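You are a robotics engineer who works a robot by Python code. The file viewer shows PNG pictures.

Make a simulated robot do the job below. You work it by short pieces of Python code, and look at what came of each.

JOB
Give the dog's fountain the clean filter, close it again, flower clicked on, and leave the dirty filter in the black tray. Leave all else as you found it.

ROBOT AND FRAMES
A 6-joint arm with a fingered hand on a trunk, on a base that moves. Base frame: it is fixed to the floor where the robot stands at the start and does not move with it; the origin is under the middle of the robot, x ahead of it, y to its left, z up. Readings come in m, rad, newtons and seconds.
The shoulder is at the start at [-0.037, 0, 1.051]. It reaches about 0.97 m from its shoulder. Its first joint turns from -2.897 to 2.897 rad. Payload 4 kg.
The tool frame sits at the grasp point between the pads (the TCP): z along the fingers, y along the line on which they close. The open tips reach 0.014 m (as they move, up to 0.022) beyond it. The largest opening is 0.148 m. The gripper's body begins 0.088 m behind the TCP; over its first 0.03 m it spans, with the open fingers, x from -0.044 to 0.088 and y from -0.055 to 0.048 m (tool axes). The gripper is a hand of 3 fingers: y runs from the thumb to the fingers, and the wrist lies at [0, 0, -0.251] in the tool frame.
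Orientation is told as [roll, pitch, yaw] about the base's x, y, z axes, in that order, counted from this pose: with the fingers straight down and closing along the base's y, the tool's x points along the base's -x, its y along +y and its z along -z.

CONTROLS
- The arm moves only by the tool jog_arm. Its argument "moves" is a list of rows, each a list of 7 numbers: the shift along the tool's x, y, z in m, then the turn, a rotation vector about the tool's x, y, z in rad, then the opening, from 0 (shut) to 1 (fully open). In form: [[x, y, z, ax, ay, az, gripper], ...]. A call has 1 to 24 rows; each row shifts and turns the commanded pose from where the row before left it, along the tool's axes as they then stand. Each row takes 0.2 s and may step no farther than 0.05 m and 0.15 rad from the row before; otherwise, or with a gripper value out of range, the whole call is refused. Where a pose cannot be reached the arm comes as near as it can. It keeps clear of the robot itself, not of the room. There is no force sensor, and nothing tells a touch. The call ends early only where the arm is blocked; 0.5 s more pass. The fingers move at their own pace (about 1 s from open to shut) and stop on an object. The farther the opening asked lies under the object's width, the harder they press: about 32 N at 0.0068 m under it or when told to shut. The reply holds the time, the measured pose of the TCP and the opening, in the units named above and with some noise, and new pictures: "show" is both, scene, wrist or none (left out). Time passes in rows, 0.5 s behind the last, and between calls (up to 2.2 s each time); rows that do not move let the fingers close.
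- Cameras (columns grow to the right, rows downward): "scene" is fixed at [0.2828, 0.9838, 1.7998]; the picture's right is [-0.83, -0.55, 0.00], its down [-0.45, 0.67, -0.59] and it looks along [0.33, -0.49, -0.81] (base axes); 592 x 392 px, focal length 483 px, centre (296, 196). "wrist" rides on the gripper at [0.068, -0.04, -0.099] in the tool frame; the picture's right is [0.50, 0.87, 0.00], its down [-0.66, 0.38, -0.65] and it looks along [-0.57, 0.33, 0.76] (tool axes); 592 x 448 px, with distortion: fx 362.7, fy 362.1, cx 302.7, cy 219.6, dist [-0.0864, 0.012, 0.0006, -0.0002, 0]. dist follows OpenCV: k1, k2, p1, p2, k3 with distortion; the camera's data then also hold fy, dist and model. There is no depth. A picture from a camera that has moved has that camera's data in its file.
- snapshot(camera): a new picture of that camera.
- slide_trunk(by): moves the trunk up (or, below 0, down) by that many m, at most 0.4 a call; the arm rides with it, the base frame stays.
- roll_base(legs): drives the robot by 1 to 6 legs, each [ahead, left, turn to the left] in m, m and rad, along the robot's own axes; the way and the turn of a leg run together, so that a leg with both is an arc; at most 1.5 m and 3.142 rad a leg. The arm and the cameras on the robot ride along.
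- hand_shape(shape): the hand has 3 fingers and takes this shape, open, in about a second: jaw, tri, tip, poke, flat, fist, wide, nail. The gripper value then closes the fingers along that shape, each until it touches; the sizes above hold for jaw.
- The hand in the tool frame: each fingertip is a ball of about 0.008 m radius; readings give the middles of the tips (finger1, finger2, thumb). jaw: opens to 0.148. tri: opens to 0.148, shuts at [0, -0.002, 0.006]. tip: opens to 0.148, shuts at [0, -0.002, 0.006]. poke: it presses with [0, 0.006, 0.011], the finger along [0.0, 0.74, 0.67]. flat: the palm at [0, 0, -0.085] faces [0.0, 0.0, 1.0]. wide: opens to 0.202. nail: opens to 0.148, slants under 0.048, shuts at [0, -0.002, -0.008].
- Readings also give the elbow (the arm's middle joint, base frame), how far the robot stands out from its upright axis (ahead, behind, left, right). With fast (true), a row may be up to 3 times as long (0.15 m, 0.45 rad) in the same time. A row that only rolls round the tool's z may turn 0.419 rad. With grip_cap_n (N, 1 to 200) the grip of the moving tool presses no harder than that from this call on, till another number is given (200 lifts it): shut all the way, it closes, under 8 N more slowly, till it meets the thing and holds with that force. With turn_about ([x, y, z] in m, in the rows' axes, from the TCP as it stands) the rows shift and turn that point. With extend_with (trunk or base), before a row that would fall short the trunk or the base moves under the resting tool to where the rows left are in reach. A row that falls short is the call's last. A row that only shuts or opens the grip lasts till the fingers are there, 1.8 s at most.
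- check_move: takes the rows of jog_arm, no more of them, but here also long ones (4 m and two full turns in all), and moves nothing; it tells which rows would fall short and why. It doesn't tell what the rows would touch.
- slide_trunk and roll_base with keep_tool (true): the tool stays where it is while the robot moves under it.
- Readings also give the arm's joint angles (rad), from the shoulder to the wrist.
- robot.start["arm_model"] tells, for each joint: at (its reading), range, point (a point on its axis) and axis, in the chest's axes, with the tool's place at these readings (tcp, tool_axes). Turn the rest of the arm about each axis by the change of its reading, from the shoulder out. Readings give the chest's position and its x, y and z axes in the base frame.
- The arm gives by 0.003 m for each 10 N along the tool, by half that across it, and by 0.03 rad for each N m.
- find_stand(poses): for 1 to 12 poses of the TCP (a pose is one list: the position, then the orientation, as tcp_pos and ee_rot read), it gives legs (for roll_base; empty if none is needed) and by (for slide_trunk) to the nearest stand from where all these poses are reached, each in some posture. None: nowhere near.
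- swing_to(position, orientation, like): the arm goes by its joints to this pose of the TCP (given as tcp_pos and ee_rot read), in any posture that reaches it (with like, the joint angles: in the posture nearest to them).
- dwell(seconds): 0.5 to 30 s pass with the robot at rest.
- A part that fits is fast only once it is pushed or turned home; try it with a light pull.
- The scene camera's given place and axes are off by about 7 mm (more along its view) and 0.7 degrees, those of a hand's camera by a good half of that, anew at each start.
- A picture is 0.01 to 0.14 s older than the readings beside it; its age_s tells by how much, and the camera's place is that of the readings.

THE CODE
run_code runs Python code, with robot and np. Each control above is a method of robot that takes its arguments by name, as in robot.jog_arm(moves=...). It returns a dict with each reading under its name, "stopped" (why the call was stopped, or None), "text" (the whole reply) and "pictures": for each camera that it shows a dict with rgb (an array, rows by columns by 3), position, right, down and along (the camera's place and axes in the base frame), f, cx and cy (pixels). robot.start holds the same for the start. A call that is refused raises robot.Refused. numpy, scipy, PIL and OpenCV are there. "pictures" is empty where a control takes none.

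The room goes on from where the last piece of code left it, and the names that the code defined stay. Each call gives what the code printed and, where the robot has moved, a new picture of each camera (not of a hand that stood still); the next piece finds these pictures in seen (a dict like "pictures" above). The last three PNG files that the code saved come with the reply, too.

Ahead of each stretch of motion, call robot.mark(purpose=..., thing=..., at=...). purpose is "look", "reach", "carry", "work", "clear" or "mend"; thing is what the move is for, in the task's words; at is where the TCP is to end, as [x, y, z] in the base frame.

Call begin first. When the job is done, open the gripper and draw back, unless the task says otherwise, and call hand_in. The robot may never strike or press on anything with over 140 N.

Request:
begin()

```text
The code runs in /workdir/runs/start0.
t: 0.0
tcp_pos: [0.363, -0.1626, 1.0517]
ee_rot: [0.001, -0.001, -0.002]
gripper_width: 0.1479
shape: jaw
fingertips: [[0.0707, 0.0409, 0.0057], [-0.0709, 0.0415, 0.0064], [0.0001, -0.0816, 0.0065]]
joint angles: [0.436, 0.009, 0.0, 1.833, 0.084, 1.138, -2.035]
elbow: [0.0642, -0.0171, 1.4113]
trunk travel left (down, up): [-0.202, 0.115]
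robot x, y, heading: [-0.0019, -0.003, -0.002]
stands out: [0.445, 0.308, 0.349, 0.26]
chest position: [-0.0664, 0.0007, 1.0564]
chest axes: [[0.984, 0.0, -0.178], [0.0, 1.0, 0.0], [0.178, 0.0, 0.984]]
at 0 s; pictures: scene, wrist
```

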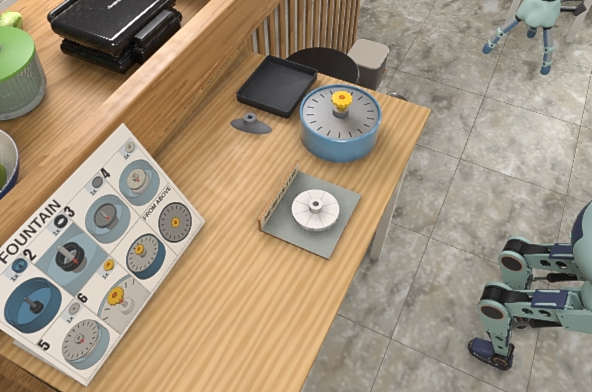

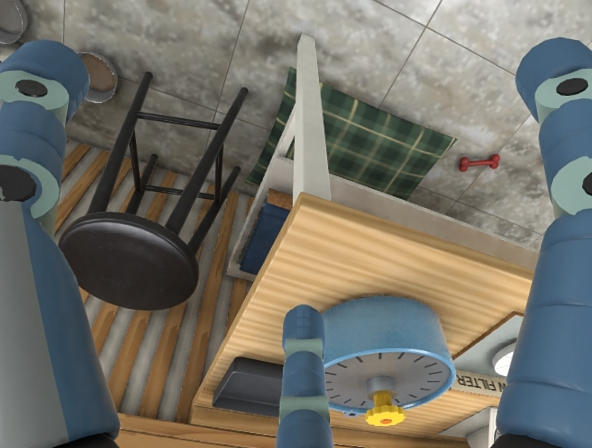

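```python
from PIL import Image
import cv2, json
print(robot.start.keys())
print(robot.start['arm_model'])
P=robot.start['pictures']
for k,v in P.items():
    print(k,{a:b for a,b in v.items() if a!='rgb'})
def crop(rgb,box,s,name):
    im=Image.fromarray(rgb).crop(box); im=im.resize((int(im.width*s),int(im.height*s)),Image.LANCZOS); im.save(name)
sc=P['scene']['rgb']
crop(sc,(0,110,220,392),4.5,'a.png')
crop(sc,(210,40,440,270),5,'b.png')
crop(P['wrist']['rgb'],(190,270,540,448),4,'c.png')
```

```text
dict_keys(['stopped', 'text', 't', 'tcp_pos', 'ee_rot', 'gripper_width', 'shape', 'fingertips', 'joint angles', 'elbow', 'trunk travel left (down, up)', 'robot x, y, heading', 'stands out', 'chest position', 'chest axes', 'pictures', 'arm_model'])
{'at': [0.43633, 0.00908, 0.0, 1.83294, 0.08308, 1.1383, -2.03575], 'range': [[-2.86234, 2.86234], [-1.46608, 2.05949], [0.0, 0.0], [0.03491, 2.56563], [-2.86234, 2.86234], [-2.00713, 2.00713], [-3.00197, 3.00197]], 'point': [[0.03, 0.0, -0.1675], [0.03, 0.0, 0.0], [0.0309, -0.0004, 0.1123], [0.0675, -0.0175, 0.374], [0.1733, -0.0668, 0.381], [0.3785, -0.1625, 0.3181], [0.391, -0.1625, 0.2492]], 'axis': [[0.0, 0.0, -1.0], [0.4226, 0.9063, 0.0], [0.0, 0.0, 0.0], [0.4226, 0.9063, 0.0], [0.8732, -0.4071, -0.2679], [0.4413, 0.8938, 0.0799], [0.1782, 0.0, -0.984]], 'slides': [False, False, False, False, False, False, False], 'tcp': [0.4232, -0.1625, 0.0714], 'tool_axes': [[-0.984, 0.0, -0.1782], [0.0, 1.0, 0.0], [0.1782, 0.0, -0.984]]}
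scene {'position': array([0.2828, 0.9838, 1.7998]), 'right': array([-0.8332, -0.5529,  0.    ]), 'down': array([-0.4471,  0.6737, -0.5884]), 'along': array([ 0.3253, -0.4902, -0.8086]), 'f': 483.4, 'cx': 296.0, 'cy': 196.0, 'age_s': 0.075}
wrist {'position': array([ 0.2937, -0.2025,  1.1508]), 'right': array([-0.4987,  0.8667, -0.0018]), 'down': array([0.6552, 0.3783, 0.6539]), 'along': array([ 0.5674,  0.3249, -0.7566]), 'f': 362.7, 'cx': 302.7, 'cy': 219.6, 'fy': 362.1, 'dist': array([-0.0864,  0.012 ,  0.0006, -0.0002,  0.    ]), 'model': 'radial', 'age_s': 0.025}
at 0 s; pictures: a.png, b.png, c.png
```

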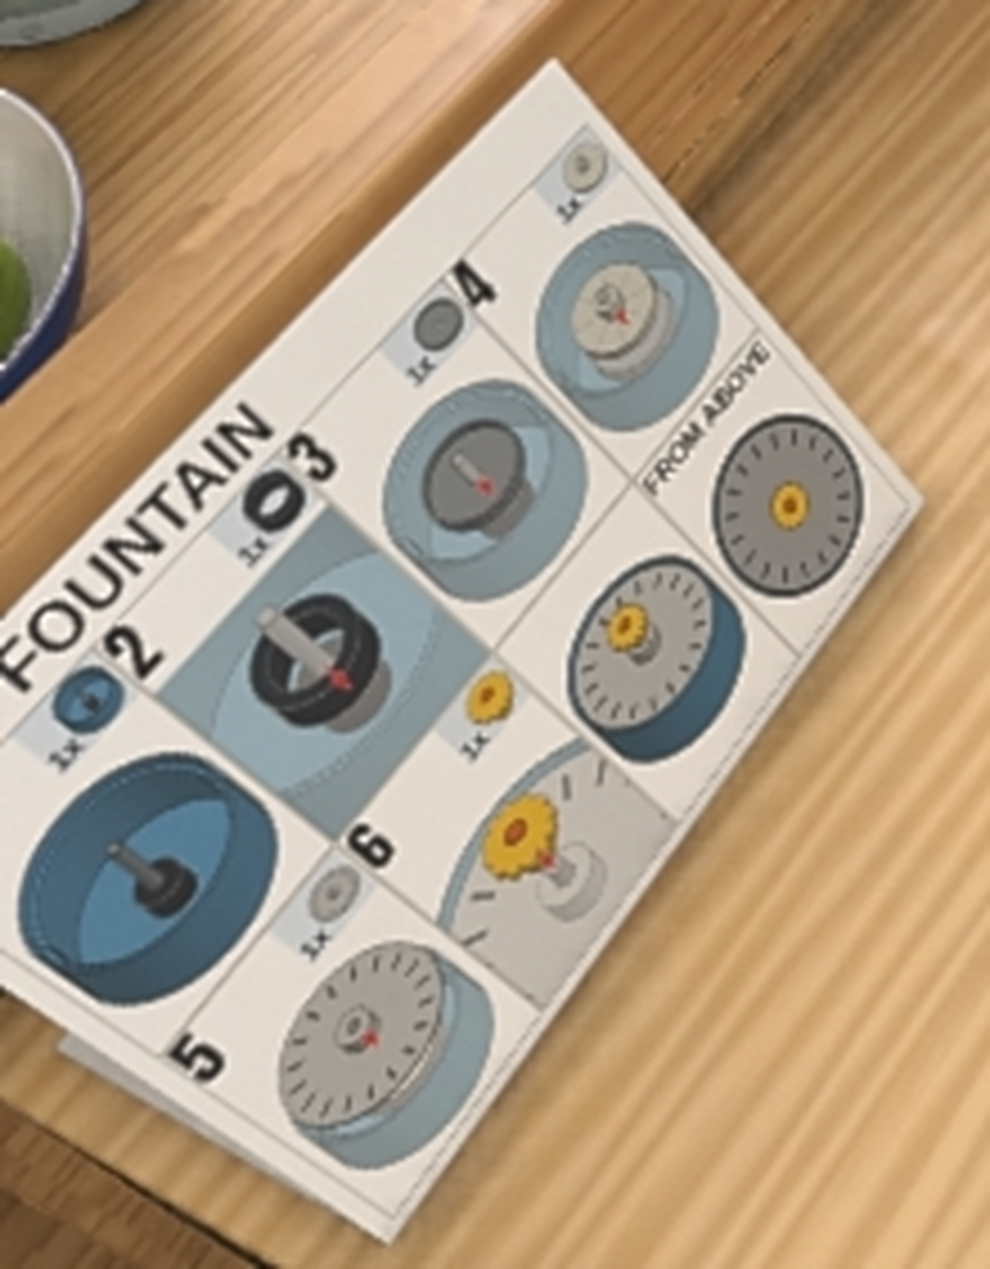

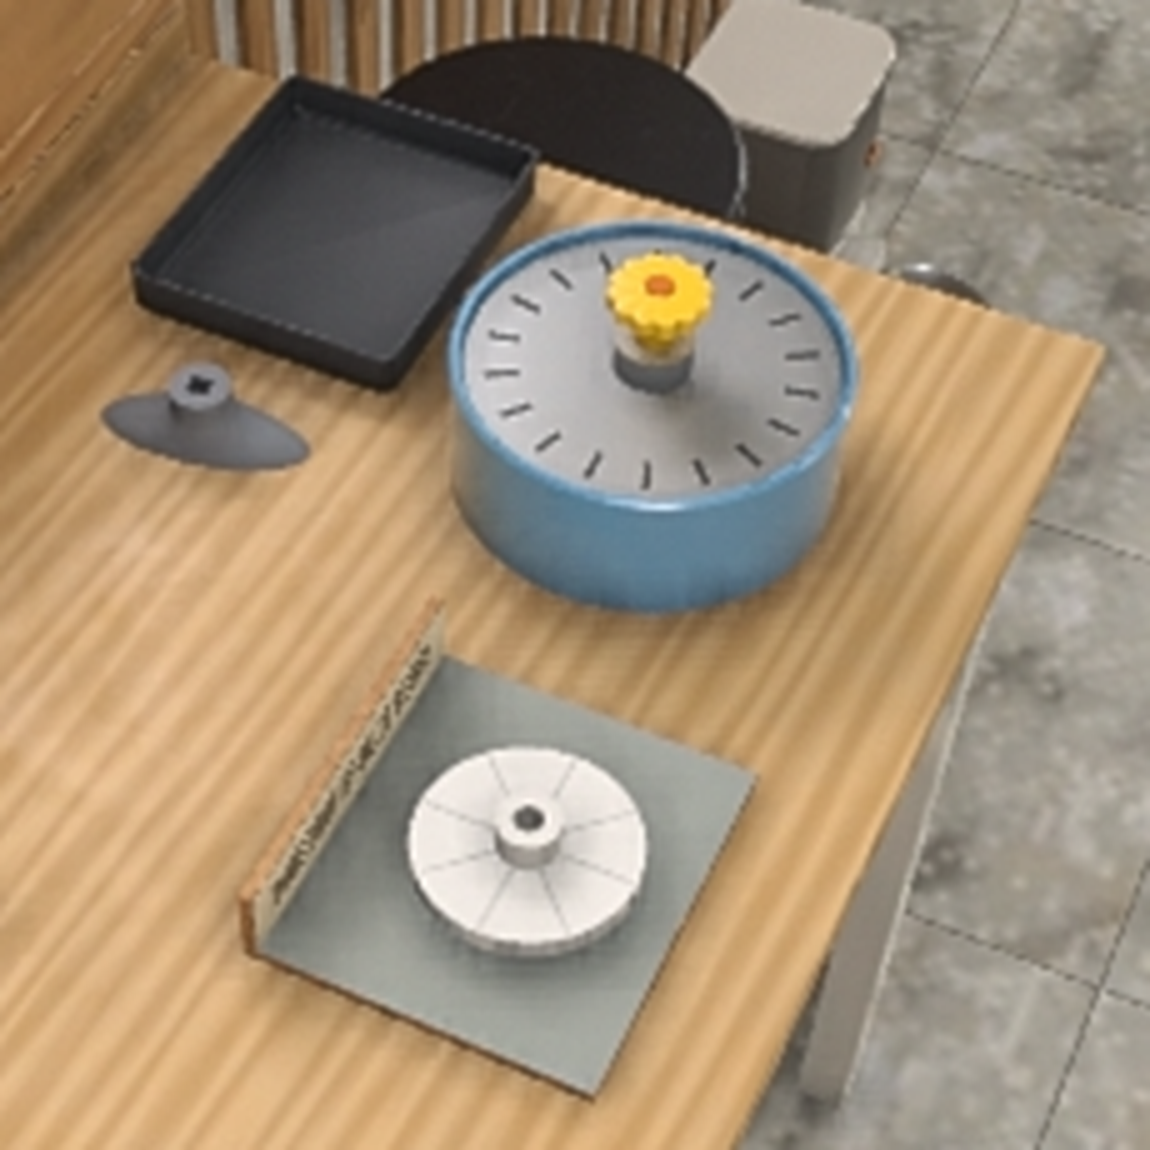

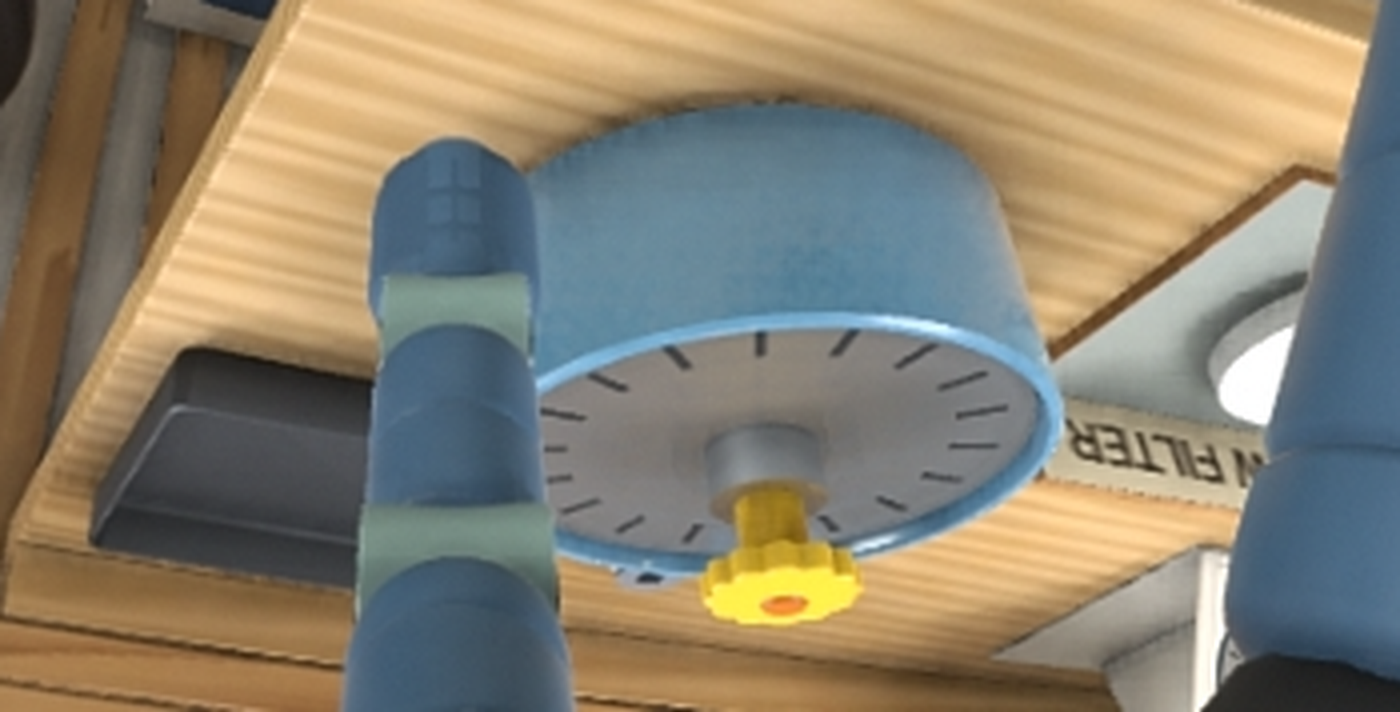

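```python
from scipy.spatial.transform import Rotation as Rot
from scipy.optimize import least_squares
np.set_printoptions(precision=4,suppress=True)
def camR(c):
    R=np.stack([c['right'],c['down'],c['along']],1).astype(float)
    u,s,vt=np.linalg.svd(R); return u@vt
def KK(c): return np.array([[c['f'],0,c['cx']],[0,c.get('fy',c['f']),c['cy']],[0,0,1.]])
def DD(c): return np.array(c.get('dist',np.zeros(5)),float)
def ray(c,u,v):
    p=cv2.undistortPoints(np.array([[[u,v]]],float),KK(c),DD(c))[0,0]
    d=camR(c)@np.array([p[0],p[1],1]); return np.array(c['position'],float),d/np.linalg.norm(d)
def proj(c,X):
    X=np.atleast_2d(X).astype(float); Y=(X-c['position'])@camR(c)
    return cv2.projectPoints(Y,np.zeros(3),np.zeros(3),KK(c),DD(c))[0][:,0]
def onz(c,u,v,z):
    o,d=ray(c,u,v); return o+d*(z-o[2])/d[2]
def tri(obs):
    A=np.zeros((3,3));b=np.zeros(3);rs=[ray(*o) for o in obs]
    for o,d in rs:
        M=np.eye(3)-np.outer(d,d);A+=M;b+=M@o
    X=np.linalg.solve(A,b)
    return X,[np.linalg.norm(np.cross(X-o,d)) for o,d in rs]
S0=P['scene'];W0=P['wrist']
def s_(x,y): return (S0,210+x/5,40+y/5)
def w_(x,y): return (W0,190+x/4,270+y/4)
print('flower',tri([s_(659,286),w_(785,604)]))
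print('table corner',tri([s_(1105,345),(W0,301,193)]))
print('mat corner',tri([s_(757,775),w_(1300,178)]))
print('tray corner',tri([s_(537,155),w_(178,405)]))
print('oval hub',tri([s_(200,385),w_(648,578)]))
```

```text
flower (array([0.6923, 0.1593, 0.9659]), [np.float64(0.00031452588065884556), np.float64(0.0003145258806588095)])
table corner (array([ 0.5179, -0.0816,  0.8175]), [np.float64(0.007076217812346992), np.float64(0.007076217812347045)])
mat corner (array([0.5344, 0.311 , 0.8392]), [np.float64(0.002467015151548358), np.float64(0.0024670151515483463)])
tray corner (array([ 0.8646, -0.0069,  0.8588]), [np.float64(0.0026077541445988233), np.float64(0.0026077541445988428)])
oval hub (array([0.9086, 0.2664, 0.8674]), [np.float64(0.0005653836890256611), np.float64(0.000565383689025485)])
at 0 s; pictures: none, as the robot has not moved
```

```python
def fitcirc(obs,x0,fixz=None):
    def res(p):
        z=p[2] if fixz is None else fixz
        out=[]
        th=np.linspace(0,2*np.pi,720)
        C=np.stack([p[0]+p[3]*np.cos(th),p[1]+p[3]*np.sin(th),z+0*th],1)
        for c,u,v in obs:
            X=onz(c,u,v,z); out.append((np.hypot(X[0]-p[0],X[1]-p[1])-p[3]))
        if fixz is not None: out.append(p[2]-fixz)
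        return np.array(out)
    r=least_squares(res,x0); return r.x,np.abs(r.fun).max()
rim=[s_(448,365),s_(858,375),s_(650,221),s_(655,510),s_(500,270),s_(800,270),s_(510,462),s_(800,468),
     w_(1062,420),w_(850,313),w_(700,330),w_(560,380),w_(1000,345),w_(1000,502),w_(880,553),w_(600,565)]
print('rim',fitcirc(rim,[.69,.16,.92,.1]))
bot=[s_(650,610),s_(550,585),s_(760,580),s_(480,535),s_(820,520),w_(780,102),w_(650,120),w_(560,160),w_(900,120),w_(960,160)]
print('bot',fitcirc(bot,[.69,.16,.83,.1]))
fl=[s_(607,290),s_(714,290),s_(660,252),s_(660,325),w_(700,590),w_(861,583),w_(780,626),w_(780,562)]
print('flower',fitcirc(fl,[.69,.16,.96,.025]))
for z in (0.85,0.86):
  print('filter',fitcirc([s_(408,845),s_(647,850),s_(528,746),s_(528,944),s_(445,775),s_(610,915)],[.6,.4,.85,.05],z))
for z in (0.87,0.88):
  print('filter hub',fitcirc([s_(497,820),s_(560,820),s_(528,793),s_(528,845)],[.6,.4,.85,.05],z))
for n,p in dict(t1=(300,77),t2=(537,155),t3=(390,368),t4=(133,265)).items(): print(n,onz(*s_(*p),0.858))
for n,p in dict(m1=(757,775),m2=(595,1098),m3=(250,950),m4=(443,655)).items(): print(n,onz(*s_(*p),0.838))
for p in [(431,108),(300,392),(250,55),(204,222),(86,386)]: print(p,onz(S0,*p,0.833))
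```

```text
rim (array([0.6909, 0.1596, 0.9168, 0.1056]), np.float64(0.003561276403378069))
bot (array([0.6903, 0.1568, 0.8295, 0.0995]), np.float64(0.0034264739401737576))
flower (array([0.6924, 0.1576, 0.9634, 0.0282]), np.float64(0.0026070874436501627))
filter (array([0.6059, 0.4128, 0.85  , 0.0567]), np.float64(0.0009226046852487332))
filter (array([0.6025, 0.4188, 0.86  , 0.0561]), np.float64(0.0009128909654410461))
filter hub (array([0.6058, 0.4133, 0.87  , 0.0149]), np.float64(6.673552157197143e-05))
filter hub (array([0.6024, 0.4194, 0.88  , 0.0147]), np.float64(6.60169402626979e-05))
t1 [1.0218 0.0139 0.858 ]
t2 [ 0.8625 -0.0046  0.858 ]
t3 [0.835  0.1914 0.858 ]
t4 [1.0037 0.2038 0.858 ]
m1 [0.5372 0.309  0.838 ]
m2 [0.5104 0.5069 0.838 ]
m3 [0.6856 0.5293 0.838 ]
m4 [0.7079 0.3311 0.838 ]
(431, 108) [ 0.5226 -0.0737  0.833 ]
(300, 392) [0.4094 0.7792 0.833 ]
(250, 55) [1.0949 0.0213 0.833 ]
(204, 222) [0.8119 0.5825 0.833 ]
(86, 386) [0.7584 0.9975 0.833 ]
at 0 s; pictures: none, as the robot has not moved
```

```python
print('foot',onz(S0,468,347,0.03),'knees',[onz(S0,481,297,z) for z in (.3,.4,.5)],[onz(S0,500,250,z) for z in (.3,.4,.5)])
print('belly',[onz(S0,573,240,z) for z in (.6,.7,.8,.9)])
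poses=[[.691,.159,.96,0,0,0],[.691,.159,1.08,0,0,0],[.691,.159,.88,0,0,0],[.93,.10,.86,0,0,0],[.93,.10,.98,0,0,0],[.605,.413,.86,0,0,0],[.85,.44,.86,0,0,0],[.85,.44,1.0,0,0,0]]
r=robot.find_stand(poses=poses); print(r['text'] if isinstance(r,dict) and 'text' in r else r)
r=robot.find_stand(poses=poses[:3]); print(r['text'] if isinstance(r,dict) and 'text' in r else r)
crop(sc,(440,0,592,392),3,'a.png')
crop(W0['rgb'],(150,0,592,330),3,'b.png')
```

```text
foot [0.0852 0.134  0.03  ] knees [array([0.1428, 0.0804, 0.3   ]), array([0.1521, 0.1407, 0.4   ]), array([0.1614, 0.2009, 0.5   ])] [array([ 0.152 , -0.1283,  0.3   ]), array([ 0.1607, -0.0542,  0.4   ]), array([0.1694, 0.02  , 0.5   ])]
belly [array([ 0.0145, -0.054 ,  0.6   ]), array([0.0368, 0.0325, 0.7   ]), array([0.0592, 0.119 , 0.8   ]), array([0.0815, 0.2055, 0.9   ])]
legs: [[0.375, 0.225, 0.0]]
by: 0.0
legs: [[0.225, 0.075, 0.0]]
by: 0.0
at 0 s; pictures: scene, wrist, a.png, b.png
```

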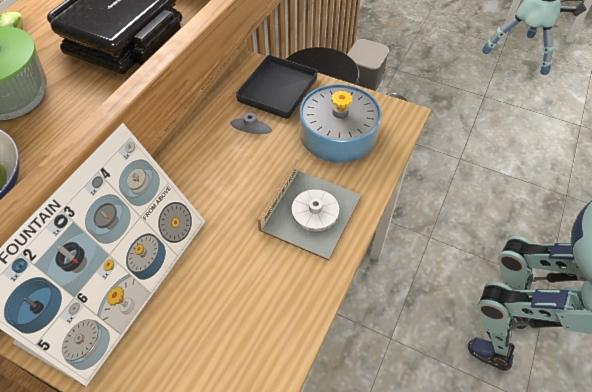

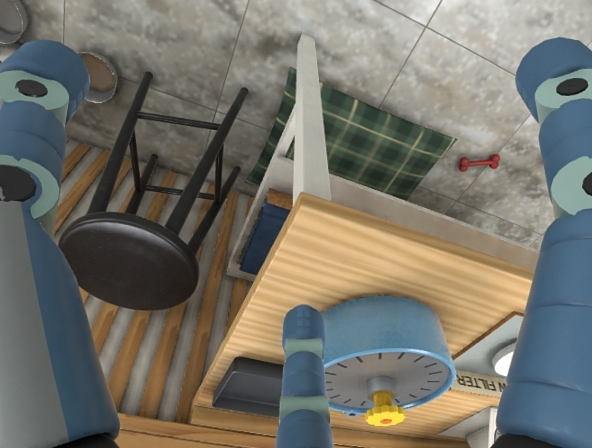

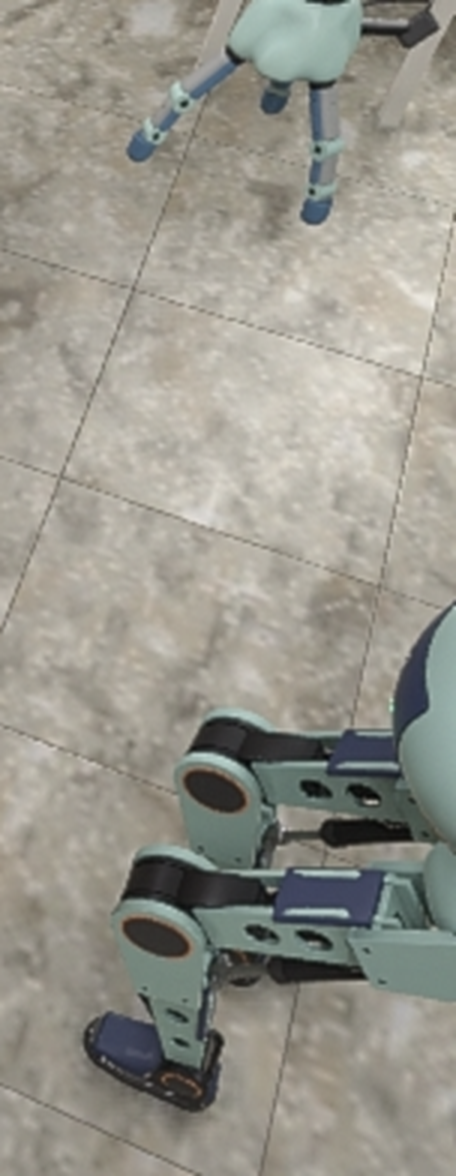

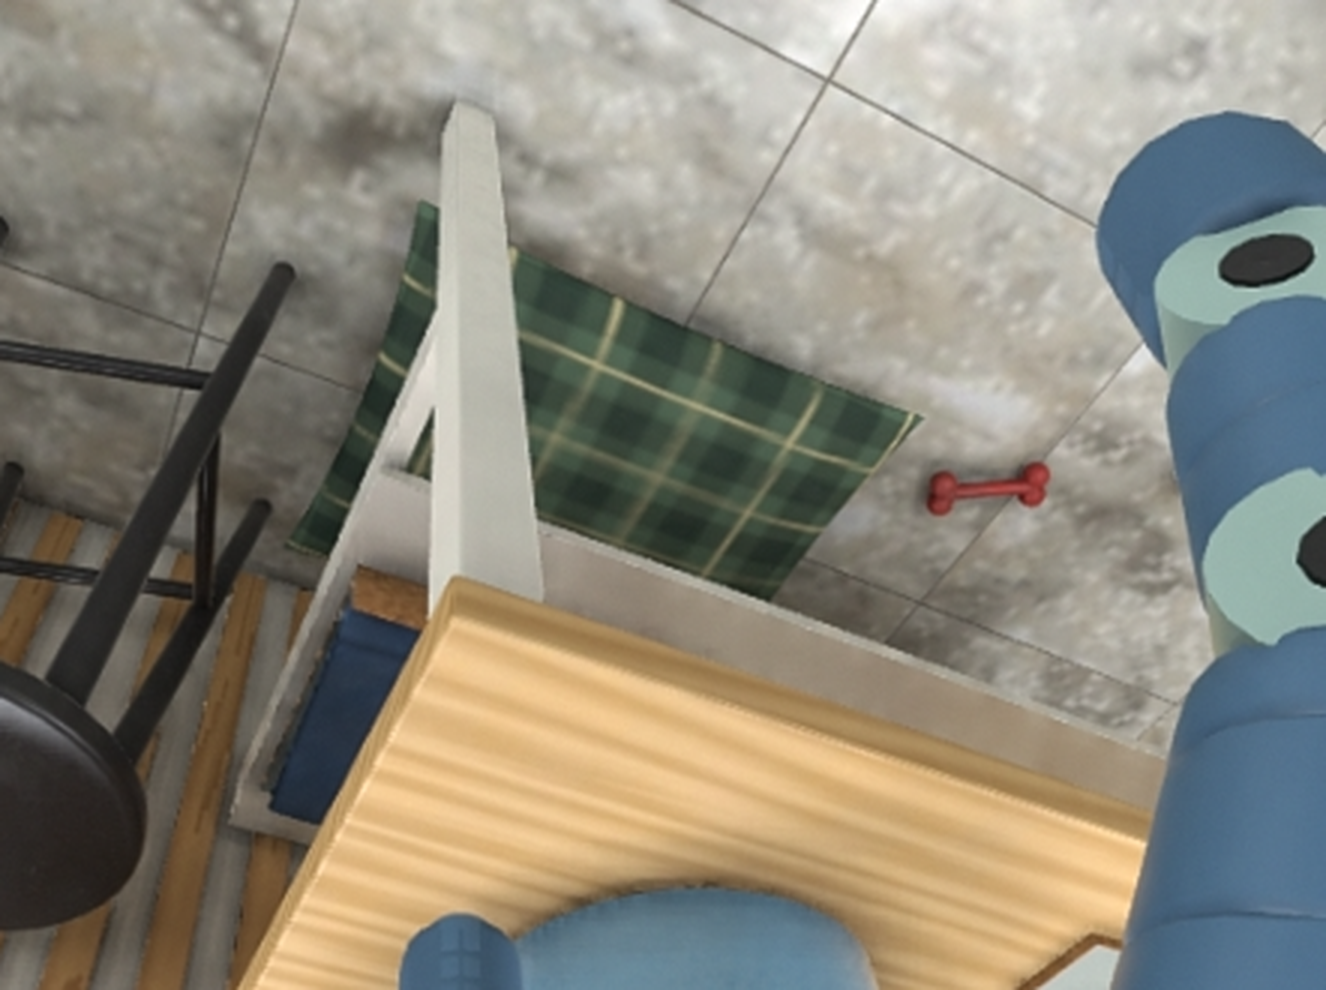

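```python
def snap(cam,n=6):
    rs=[robot.snapshot(camera=cam) for _ in range(n)]
    cs=[r['pictures'][cam] for r in rs]
    c=dict(cs[-1]); c['rgb']=np.mean([x['rgb'].astype(float) for x in cs],0).round().astype(np.uint8)
    for k in ('position','right','down','along'): c[k]=np.mean([x[k] for x in cs],0)
    c['rs']=rs
    return c
S0a=snap('scene',8)
print(S0a['rs'][0]['text'])
print(S0a['rs'][0].keys())
src=np.float32([[124,123],[205,221],[86,386],[-22,315]])
# top-right, bottom-right, bottom-left, top-left (estimated)
src[3]=[-28,300]
dst=np.float32([[1400,0],[1400,900],[0,900],[0,0]])
H=cv2.getPerspectiveTransform(src,dst)
Image.fromarray(cv2.warpPerspective(S0a['rgb'],H,(1400,900),flags=cv2.INTER_LANCZOS4)).save('a.png')
```

```text
taken
dict_keys(['stopped', 'text', 'taken', 'pictures'])
at 0 s; pictures: a.png
```

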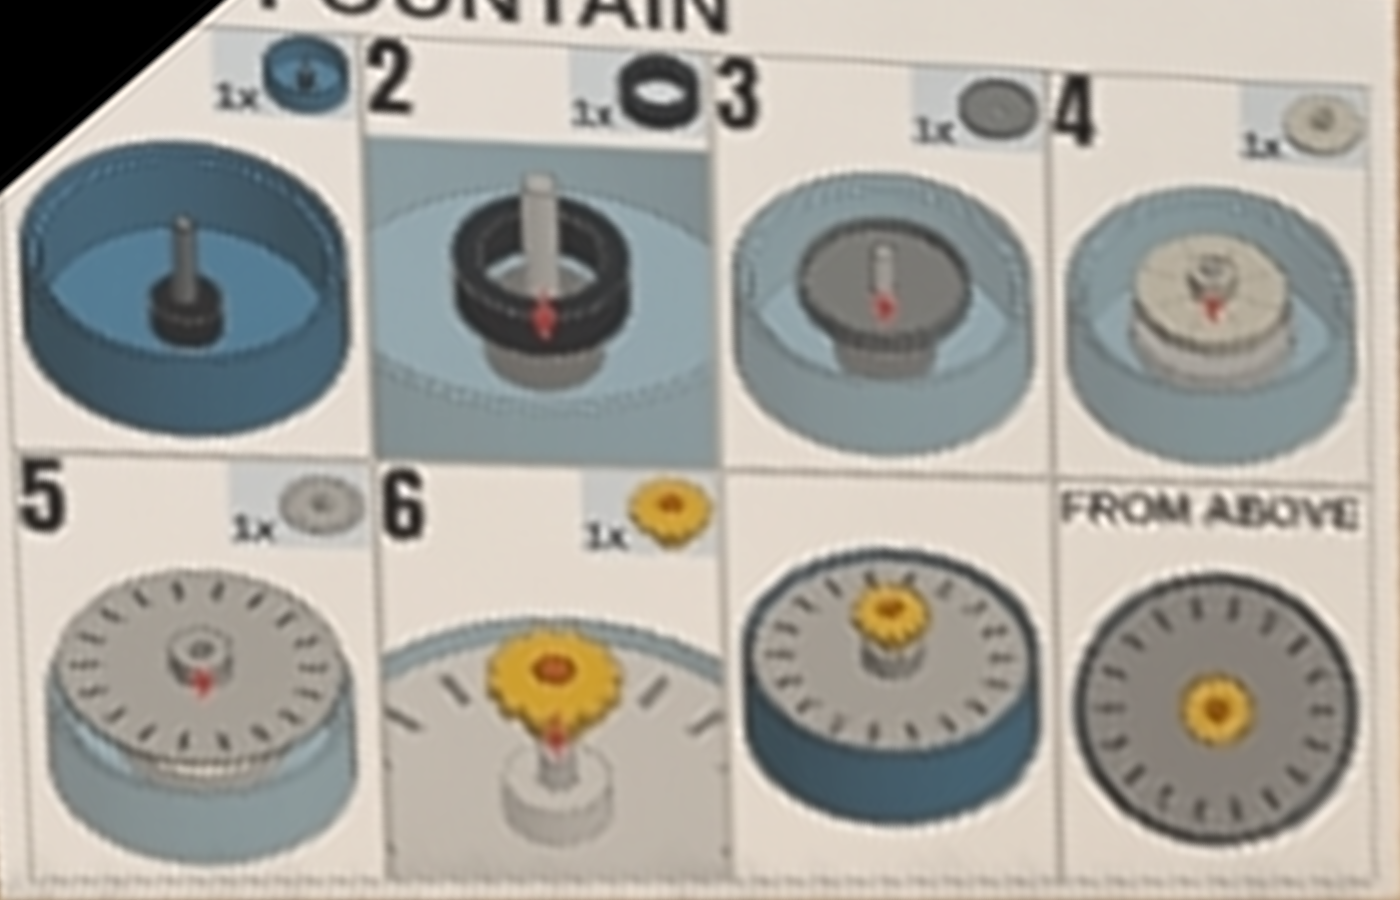

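```python
W0a=snap('wrist',8)
print(np.std([r['pictures']['wrist']['position'] for r in W0a['rs']],0),np.std([r['pictures']['wrist']['along'] for r in W0a['rs']],0))
R0=np.diag([-1.,1,-1])
def Rtool(rpy): return Rot.from_euler('xyz',rpy).as_matrix()@R0
th=0.13
V=np.array([[np.sin(th)/th,-(1-np.cos(th))/th],[(1-np.cos(th))/th,np.sin(th)/th]])
a=np.linalg.solve(V,[0.325,0.24]); print(a)
robot.mark(purpose='reach',thing='flower',at=[0.692,0.159,0.965])
r=robot.roll_base(legs=[[float(a[0]),float(a[1]),th]]); print(r['text']); last=r
```

```text
[0. 0. 0.] [0. 0. 0.]
[0.3401 0.2185]
t: 2.6
tcp_pos: [0.7083, 0.1254, 1.052]
ee_rot: [0.001, 0.001, 0.133]
gripper_width: 0.1479
shape: jaw
fingertips: [[0.0707, 0.0409, 0.0057], [-0.0709, 0.0415, 0.0064], [0.0001, -0.0816, 0.0065]]
joint angles: [0.436, 0.009, 0.0, 1.833, 0.082, 1.138, -2.035]
elbow: [0.396, 0.2317, 1.4093]
trunk travel left (down, up): [-0.202, 0.115]
robot x, y, heading: [0.3297, 0.2413, 0.131]
stands out: [0.445, 0.309, 0.349, 0.26]
chest position: [0.2608, 0.2303, 1.0551]
chest axes: [[0.9755, 0.1297, -0.1775], [-0.1317, 0.9913, 0.0003], [0.176, 0.0231, 0.9841]]
at 3 s; pictures: scene, wrist
```

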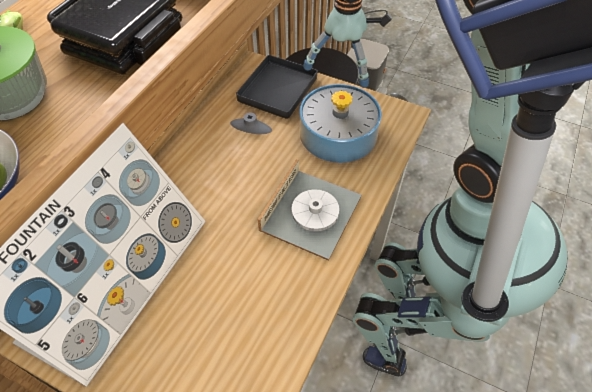

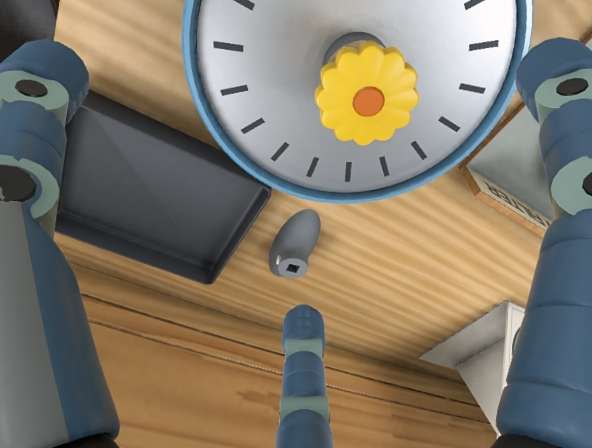

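```python
W1=snap('wrist',6); S1=snap('scene',6)
print({a:b for a,b in W1.items() if a not in('rgb','rs')})
print({a:b for a,b in last['pictures'].items()}.keys())
def orange(c,box=None):
    im=c['rgb'].astype(float); hsv=cv2.cvtColor(c['rgb'],cv2.COLOR_RGB2HSV)
    m=((hsv[...,0]<15)&(hsv[...,1]>150)&(hsv[...,2]>150)).astype(np.uint8)
    if box is not None:
        mm=np.zeros_like(m); mm[box[1]:box[3],box[0]:box[2]]=1; m*=mm
    n,l,st,ce=cv2.connectedComponentsWithStats(m); i=1+np.argmax(st[1:,4]); return ce[i],st[i]
print(orange(W1,(330,60,410,140)),orange(W0a,(370,410,400,430)),orange(S1,(335,90,350,105)))
Rt=Rtool(last['ee_rot']);pt=np.array(last['tcp_pos'])
print('cam in tool',Rt.T@(W1['position']-pt),Rt.T@camR(W1))
tips=np.array(last['fingertips'])@Rt.T+pt
im=cv2.resize(W1['rgb'],None,fx=2.5,fy=2.5,interpolation=cv2.INTER_CUBIC)
for T in tips:
    p=proj(W1,T)[0]; d=np.linalg.norm(T-W1['position']); print(p,d)
    dd=(T-W1['position'])/d; e1=np.cross(dd,[0,0,1]);e1/=np.linalg.norm(e1);e2=np.cross(dd,e1)
    for t in np.linspace(0,6.28,40):
        q=proj(W1,T+0.008*(e1*np.cos(t)+e2*np.sin(t)))[0]; cv2.circle(im,tuple(((q+.5)*2.5).astype(int)),1,(255,0,0),-1)
Image.fromarray(im).save('a.png')
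```

```text
{'position': array([0.6447, 0.0783, 1.1521]), 'right': array([-0.6098,  0.7925, -0.0008]), 'down': array([0.5983, 0.461 , 0.6554]), 'along': array([ 0.5198,  0.3992, -0.7554]), 'f': 362.7, 'cx': 302.7, 'cy': 219.6, 'fy': 362.1, 'dist': array([-0.0864,  0.012 ,  0.0006, -0.0002,  0.    ]), 'model': 'radial', 'age_s': 0.055}
dict_keys(['scene'])
(array([368.0604, 100.9892]), array([354,  88,  29,  27, 646], dtype=int32)) (array([385.6842, 420.9474]), array([382, 420,   8,   3,  19], dtype=int32)) (array([341.2857,  96.5714]), array([340,  96,   4,   2,   7], dtype=int32))
cam in tool [ 0.0694 -0.0382 -0.1001] [[ 0.4993 -0.6535 -0.5689]
 [ 0.8664  0.3783  0.326 ]
 [ 0.0022 -0.6556  0.7551]]
[531.2485  87.142 ] 0.1320518957435422
[301.1273 320.1182] 0.19328586135377032
[67.6428 86.0527] 0.1343321311390523
at 3 s; pictures: a.png
```

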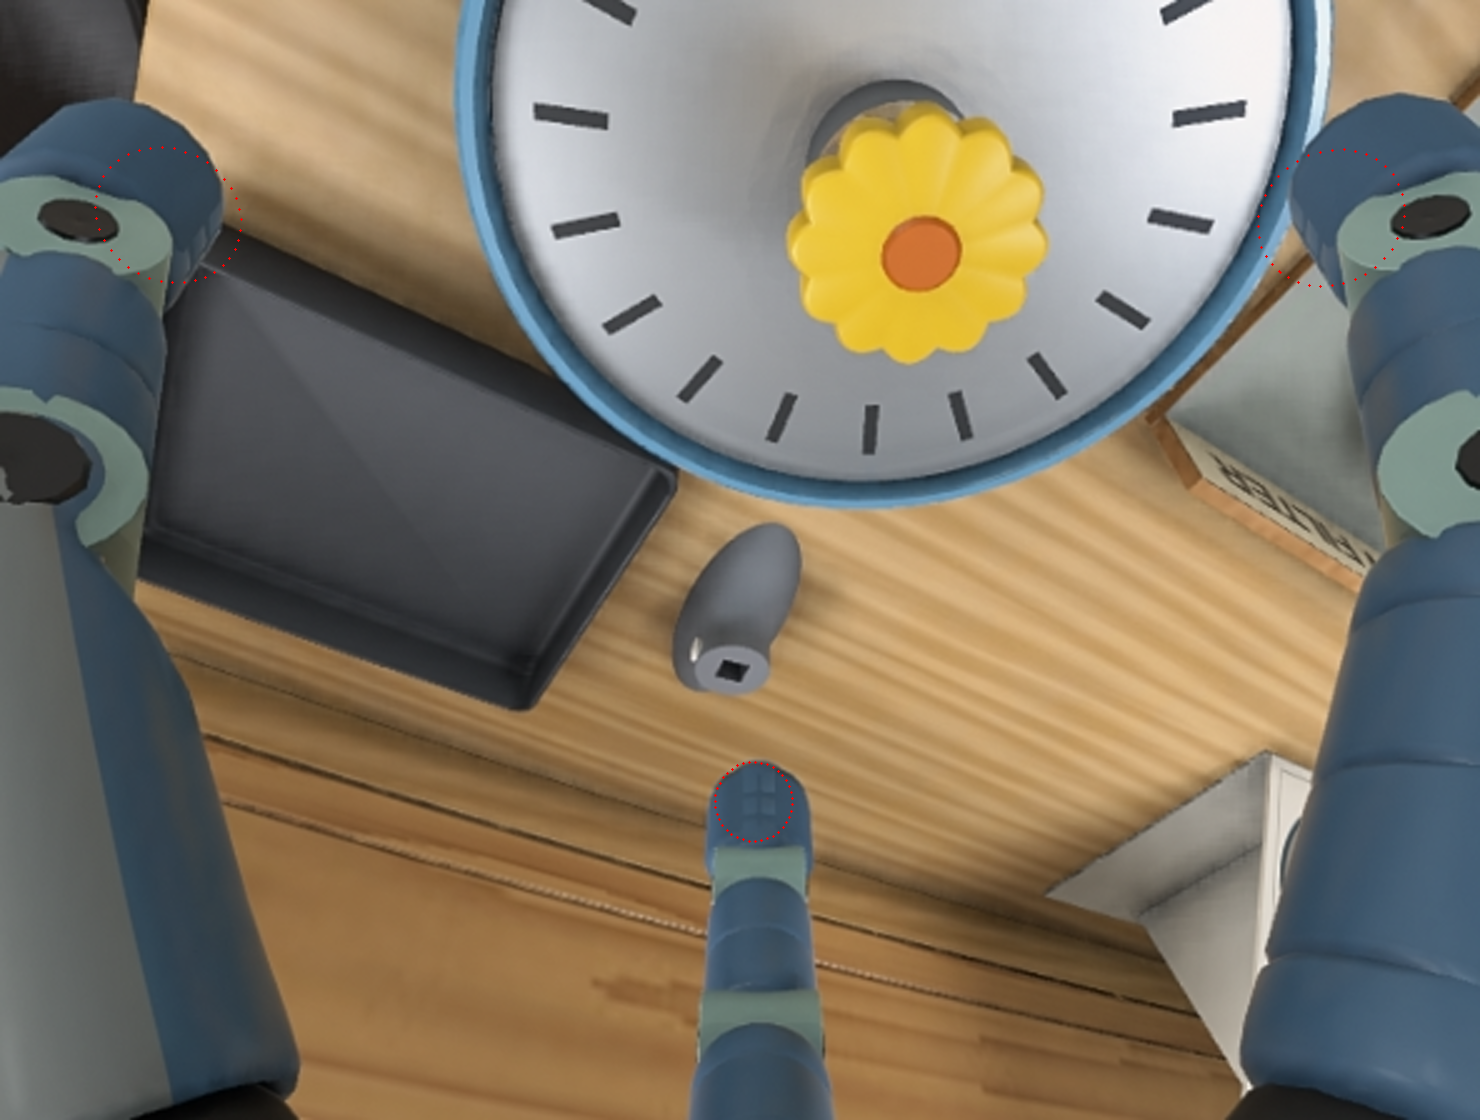

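```python
print(tri([(W1,368.4,101.6),w_(785,604)]))
print(tri([(W1,368.4,101.6),s_(659,286)]))
print(tri([(W1,368.4,101.6),s_(659,286),w_(785,604)]))
print('oval',tri([(W1,292.3,267.8),s_(200,385),w_(648,578)]),tri([(W1,292.3,267.8),s_(200,385)]))
def w1(x,y): return (W1,x/2.5-.5+.2,y/2.5-.5+.2)
pet=[(908,363),(853,350),(808,312),(788,250),(805,185),(858,130),(928,108),(993,126),(1038,182),(1047,243),(1022,306),(968,347)]
for z in (0.955,0.96,0.965):
    f,_=fitcirc([w1(*p) for p in pet],[.69,.16,.96,.025],z); print(f,_)
    print([round(float(np.degrees(np.arctan2(*(onz(*w1(*p),z)[:2]-f[:2])[::-1]))%30),1) for p in pet])
# slots' inner ends
sl=[(634,17),(607,122),(619,219),(660,301),(717,358),(790,395),(872,405),(957,393),(1034,356),(1099,297),(1149,215),(1173,119),(1163,16)]
for z in (0.905,0.91,0.915): print('slots',fitcirc([w1(*p) for p in sl],[.69,.16,.91,.07],z))
crop(W0a['rgb'],(350,360,420,440),14,'a.png')
crop(S1['rgb'],(295,75,390,170),11,'b.png')
```

```text
(array([0.6842, 0.1518, 0.97  ]), [np.float64(7.34128848918303e-05), np.float64(7.341288489179564e-05)])
(array([0.6897, 0.1562, 0.9621]), [np.float64(0.003853998886094045), np.float64(0.0038539988860940106)])
(array([0.6893, 0.1567, 0.9652]), [np.float64(0.004741326560762397), np.float64(0.003692939185128096), np.float64(0.0021997934395378105)])
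oval (array([0.9086, 0.266 , 0.867 ]), [np.float64(0.0006764301005396195), np.float64(0.0005228646811102196), np.float64(0.0008556803194189199)]) (array([0.909 , 0.2659, 0.866 ]), [np.float64(3.7588932097938045e-05), np.float64(3.758893209823111e-05)])
[0.6865 0.1559 0.955  0.0294] 0.0006540660107867934
[9.1, 11.3, 11.5, 9.6, 9.7, 8.6, 9.7, 11.6, 9.0, 10.1, 9.0, 8.2]
[0.6854 0.1539 0.96   0.0287] 0.0006374740294477071
[9.1, 11.3, 11.5, 9.6, 9.7, 8.6, 9.7, 11.6, 9.0, 10.1, 9.0, 8.2]
[0.6843 0.1519 0.965  0.028 ] 0.0006208814242227786
[9.1, 11.3, 11.5, 9.6, 9.7, 8.6, 9.7, 11.6, 9.0, 10.1, 9.0, 8.2]
slots (array([0.6855, 0.1541, 0.905 , 0.0752]), np.float64(0.00037934853155005555))
slots (array([0.6847, 0.1526, 0.91  , 0.0736]), np.float64(0.0003716725815872124))
slots (array([0.6839, 0.151 , 0.915 , 0.0721]), np.float64(0.0003639966586424931))
at 3 s; pictures: a.png, b.png
```

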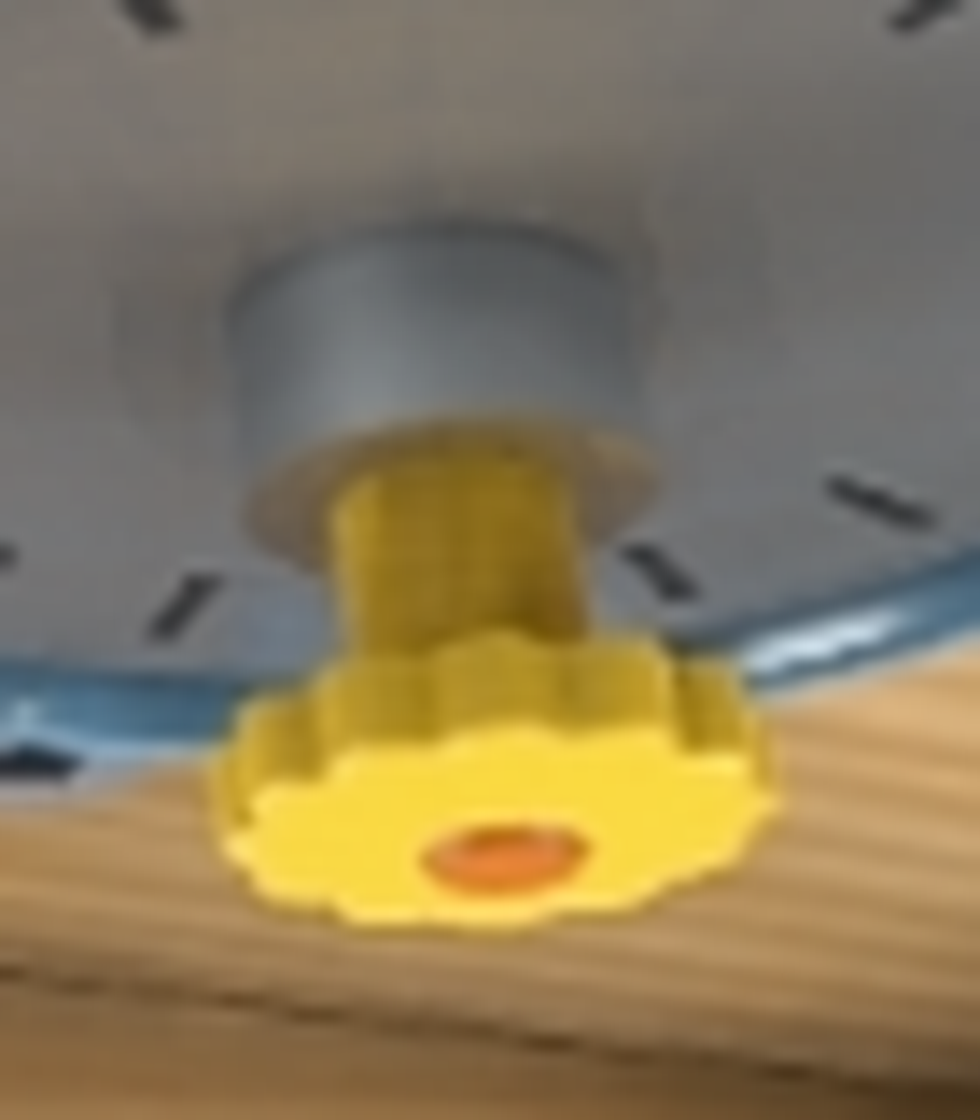

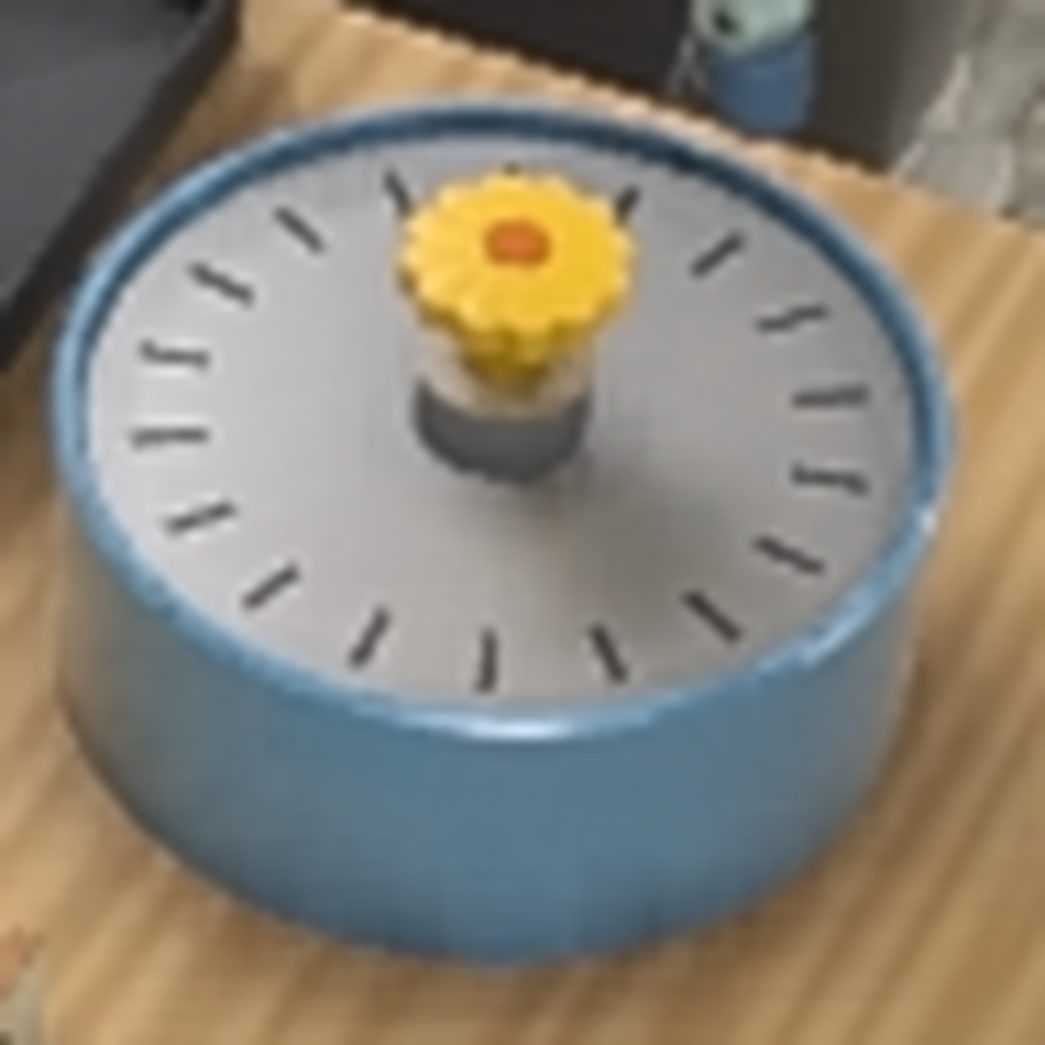

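```python
print(seen['wrist']['position'],W1['position'],W0a['position'],W0['position'])
LOG=[]
def pose(r): return np.array(r['tcp_pos'],float),Rtool(r['ee_rot'])
def rows_from(p,R,wps):
    rows=[]
    for q,Q,g in wps:
        d=R.T@(np.array(q)-p); w=Rot.from_matrix(R.T@Q).as_rotvec()
        rows.append([float(x) for x in (*d,*w,g)]); p=np.array(q,float);R=Q
    return rows
from scipy.spatial.transform import Slerp
def smooth_path(pts,rad=0.03):
    pts=[np.array(p,float) for p in pts]; out=[pts[0]]
    for i in range(1,len(pts)-1):
        a,b,c=pts[i-1:i+2]; la=np.linalg.norm(b-a); lc=np.linalg.norm(c-b)
        r=rad[i-1] if hasattr(rad,'__len__') else rad
        ra=min(r,la*(0.5 if i>1 else 1)); rc=min(r,lc*(0.5 if i<len(pts)-2 else 1))
        p0=b+(a-b)/la*ra; p2=b+(c-b)/lc*rc
        for t in np.linspace(0,1,15): out.append((1-t)**2*p0+2*t*(1-t)*b+t*t*p2)
    out.append(pts[-1]); return np.array(out)
def plan(p,R,pts,rpy,g0,g1,step=0.035,rad=0.03,n=None,gspan=(0,1),rspan=(0,1),ease=0.6):
    C=smooth_path([p]+list(pts),rad); s=np.r_[0,np.cumsum(np.linalg.norm(np.diff(C,axis=0),axis=1))]; L=s[-1]
    Q=Rtool(rpy) if np.ndim(rpy)==1 else rpy
    ang=np.linalg.norm(Rot.from_matrix(R.T@Q).as_rotvec())
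    if n is None: n=max(1,int(np.ceil(L*(1+ease*.5)/step)),int(np.ceil(ang*(1+ease*.5)/0.13/(rspan[1]-rspan[0]))))
    sl=Slerp([0,1],Rot.from_matrix([R,Q])); w=[]
    for k in range(1,n+1):
        t=k/n; u=(1-ease)*t+ease*(3*t*t-2*t**3)
        q=np.array([np.interp(u*L,s,C[:,j]) for j in range(3)])
        gu=np.clip((u-gspan[0])/(gspan[1]-gspan[0]),0,1); ru=np.clip((u-rspan[0])/(rspan[1]-rspan[0]),0,1)
        w.append((q,sl(ru).as_matrix(),g0+(g1-g0)*gu))
    return w
G=1.0
def run(wps,start=None,show=None,**kw):
    global last,G
    p,R=start if start is not None else pose(last)
    rows=rows_from(p,R,wps)
    if show: kw['show']=show
    for i in range(0,len(rows),24):
        last=robot.jog_arm(moves=rows[i:i+24],**kw); LOG.append(last)
        if last['stopped']: print('STOPPED',last['stopped']); break
    G=wps[-1][2]
    return last
def rep(r=None):
    r=r or last
    print('t',r['t'],'tcp',r['tcp_pos'],'rot',r['ee_rot'],'w',r['gripper_width'],'tips',r['fingertips'],'q',r['joint angles'],'stopped',r['stopped'])
def go(pts,rpy,g=None,show=None,kw={},**k):
    p,R=pose(last); w=plan(p,R,pts,rpy,G,G if g is None else g,**k)
    r=run(w,show=show,**kw); rep(); return r
YAW=np.radians(25)
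p,R=pose(last)
w=plan(p,R,[[0.685,0.152,1.0]],[0,0,YAW],1,0.55)
print(robot.check_move(moves=rows_from(p,R,w))['text'])
# reach tests for the later places
for T in ([.92,.10,.86],[.92,.10,.97],[.60,.41,.86],[.85,.44,.86],[.60,.64,.86],[.6,0.0,.87]):
    print(T,robot.check_move(moves=rows_from(p,R,[(T,Rtool([0,0,YAW]),1)]))['text'])
robot.mark(purpose='reach',thing='flower',at=[0.685,0.152,0.965])
run(w,show='wrist');print(last['text'])
```

```text
[0.6447 0.0783 1.1521] [0.6447 0.0783 1.1521] [ 0.2937 -0.2025  1.1508] [ 0.2937 -0.2025  1.1508]
every row is in reach
fingertips at the last pose, as now bent (base frame): [[0.603, 0.16, 0.993], [0.732, 0.22, 0.993], [0.72, 0.079, 0.993]]
[0.92, 0.1, 0.86] every row is in reach
fingertips at the last pose, as now bent (base frame): [[0.839, 0.108, 0.853], [0.967, 0.168, 0.853], [0.955, 0.026, 0.853]]
[0.92, 0.1, 0.97] every row is in reach
fingertips at the last pose, as now bent (base frame): [[0.838, 0.108, 0.963], [0.967, 0.168, 0.963], [0.955, 0.026, 0.963]]
[0.6, 0.41, 0.86] every row is in reach
fingertips at the last pose, as now bent (base frame): [[0.519, 0.418, 0.853], [0.648, 0.478, 0.853], [0.635, 0.337, 0.853]]
[0.85, 0.44, 0.86] every row is in reach
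fingertips at the last pose, as now bent (base frame): [[0.769, 0.448, 0.853], [0.898, 0.508, 0.853], [0.885, 0.366, 0.853]]
[0.6, 0.64, 0.86] every row is in reach
fingertips at the last pose, as now bent (base frame): [[0.519, 0.648, 0.852], [0.648, 0.708, 0.852], [0.635, 0.567, 0.852]]
[0.6, 0.0, 0.87] every row is in reach
fingertips at the last pose, as now bent (base frame): [[0.518, 0.008, 0.863], [0.647, 0.068, 0.863], [0.635, -0.073, 0.863]]
t: 3.9
tcp_pos: [0.685, 0.1523, 1.0015]
ee_rot: [-0.002, 0.0, 0.44]
gripper_width: 0.0957
shape: jaw
fingertips: [[0.0445, 0.0253, 0.0063], [-0.0453, 0.0258, 0.0062], [-0.0005, -0.0564, 0.0063]]
joint angles: [0.377, -0.014, 0.0, 2.016, 0.077, 0.974, -2.292]
elbow: [0.3864, 0.2344, 1.4136]
joints allow a turn about the tool's z of: [5.236, -0.698]
trunk travel left (down, up): [-0.202, 0.115]
robot x, y, heading: [0.3302, 0.2417, 0.131]
stands out: [0.402, 0.308, 0.349, 0.26]
chest position: [0.2625, 0.2321, 1.0553]
chest axes: [[0.9755, 0.1296, -0.1779], [-0.1317, 0.9913, 0.0], [0.1764, 0.0235, 0.984]]
at 4 s; pictures: scene, wrist
```

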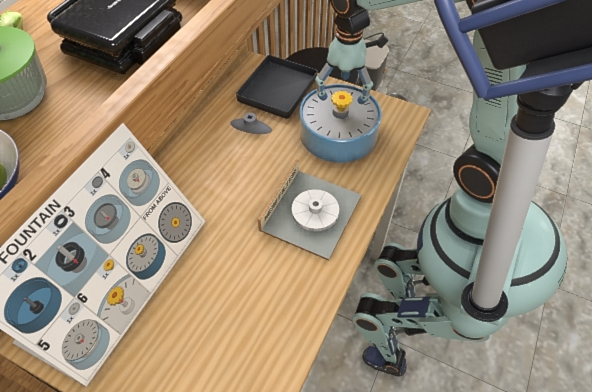

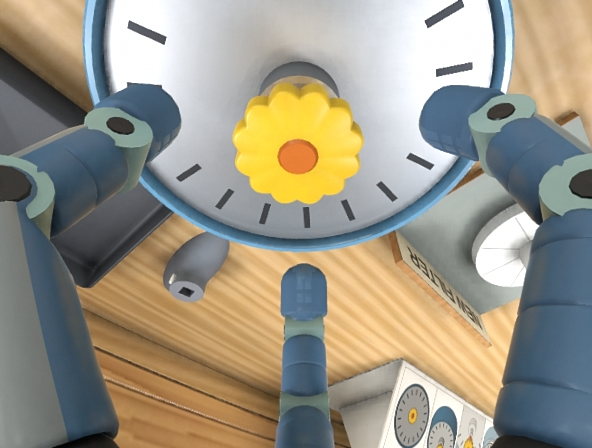

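```python
W2=snap('wrist',6); r2=last
Rt=Rtool(last['ee_rot']);pt=np.array(last['tcp_pos'])
for c in (last['pictures']['wrist'],W2):
    print('cam in tool',Rt.T@(c['position']-pt),(Rt.T@camR(c)).ravel(),c['position'])
o2=orange(W2,(260,120,340,190)); print(o2)
print(tri([(W1,368.06,101.0),(W2,*o2[0])]))
print(tri([(W0a,385.75,420.5),(W2,*o2[0])]))
print(tri([(W0a,385.75,420.5),(W1,368.06,101.0),(W2,*o2[0])]))
crop(W2['rgb'],(60,0,540,330),3,'a.png')
crop(last['pictures']['wrist']['rgb'],(60,0,540,330),2,'b.png')
```

```text
cam in tool [ 0.068  -0.038  -0.0991] [ 0.5    -0.6559 -0.5655  0.866   0.3795  0.3257  0.001  -0.6526  0.7577] [0.6396 0.0891 1.1007]
cam in tool [ 0.068  -0.0381 -0.0992] [ 0.499  -0.6564 -0.5658  0.8666  0.3783  0.3255  0.0004 -0.6527  0.7576] [0.6396 0.089  1.1008]
(array([297.6525, 155.998 ]), array([279, 140,  38,  33, 990], dtype=int32))
(array([0.6818, 0.1465, 0.9812]), [np.float64(0.0004813482877160854), np.float64(0.00048134828771607827)])
(array([0.6862, 0.1523, 0.9686]), [np.float64(0.0003336733079851209), np.float64(0.00033367330798518433)])
(array([0.6851, 0.1517, 0.9692]), [np.float64(0.00015552031685502987), np.float64(0.0009395240715274861), np.float64(0.0010294318482615434)])
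at 4 s; pictures: a.png, b.png
```

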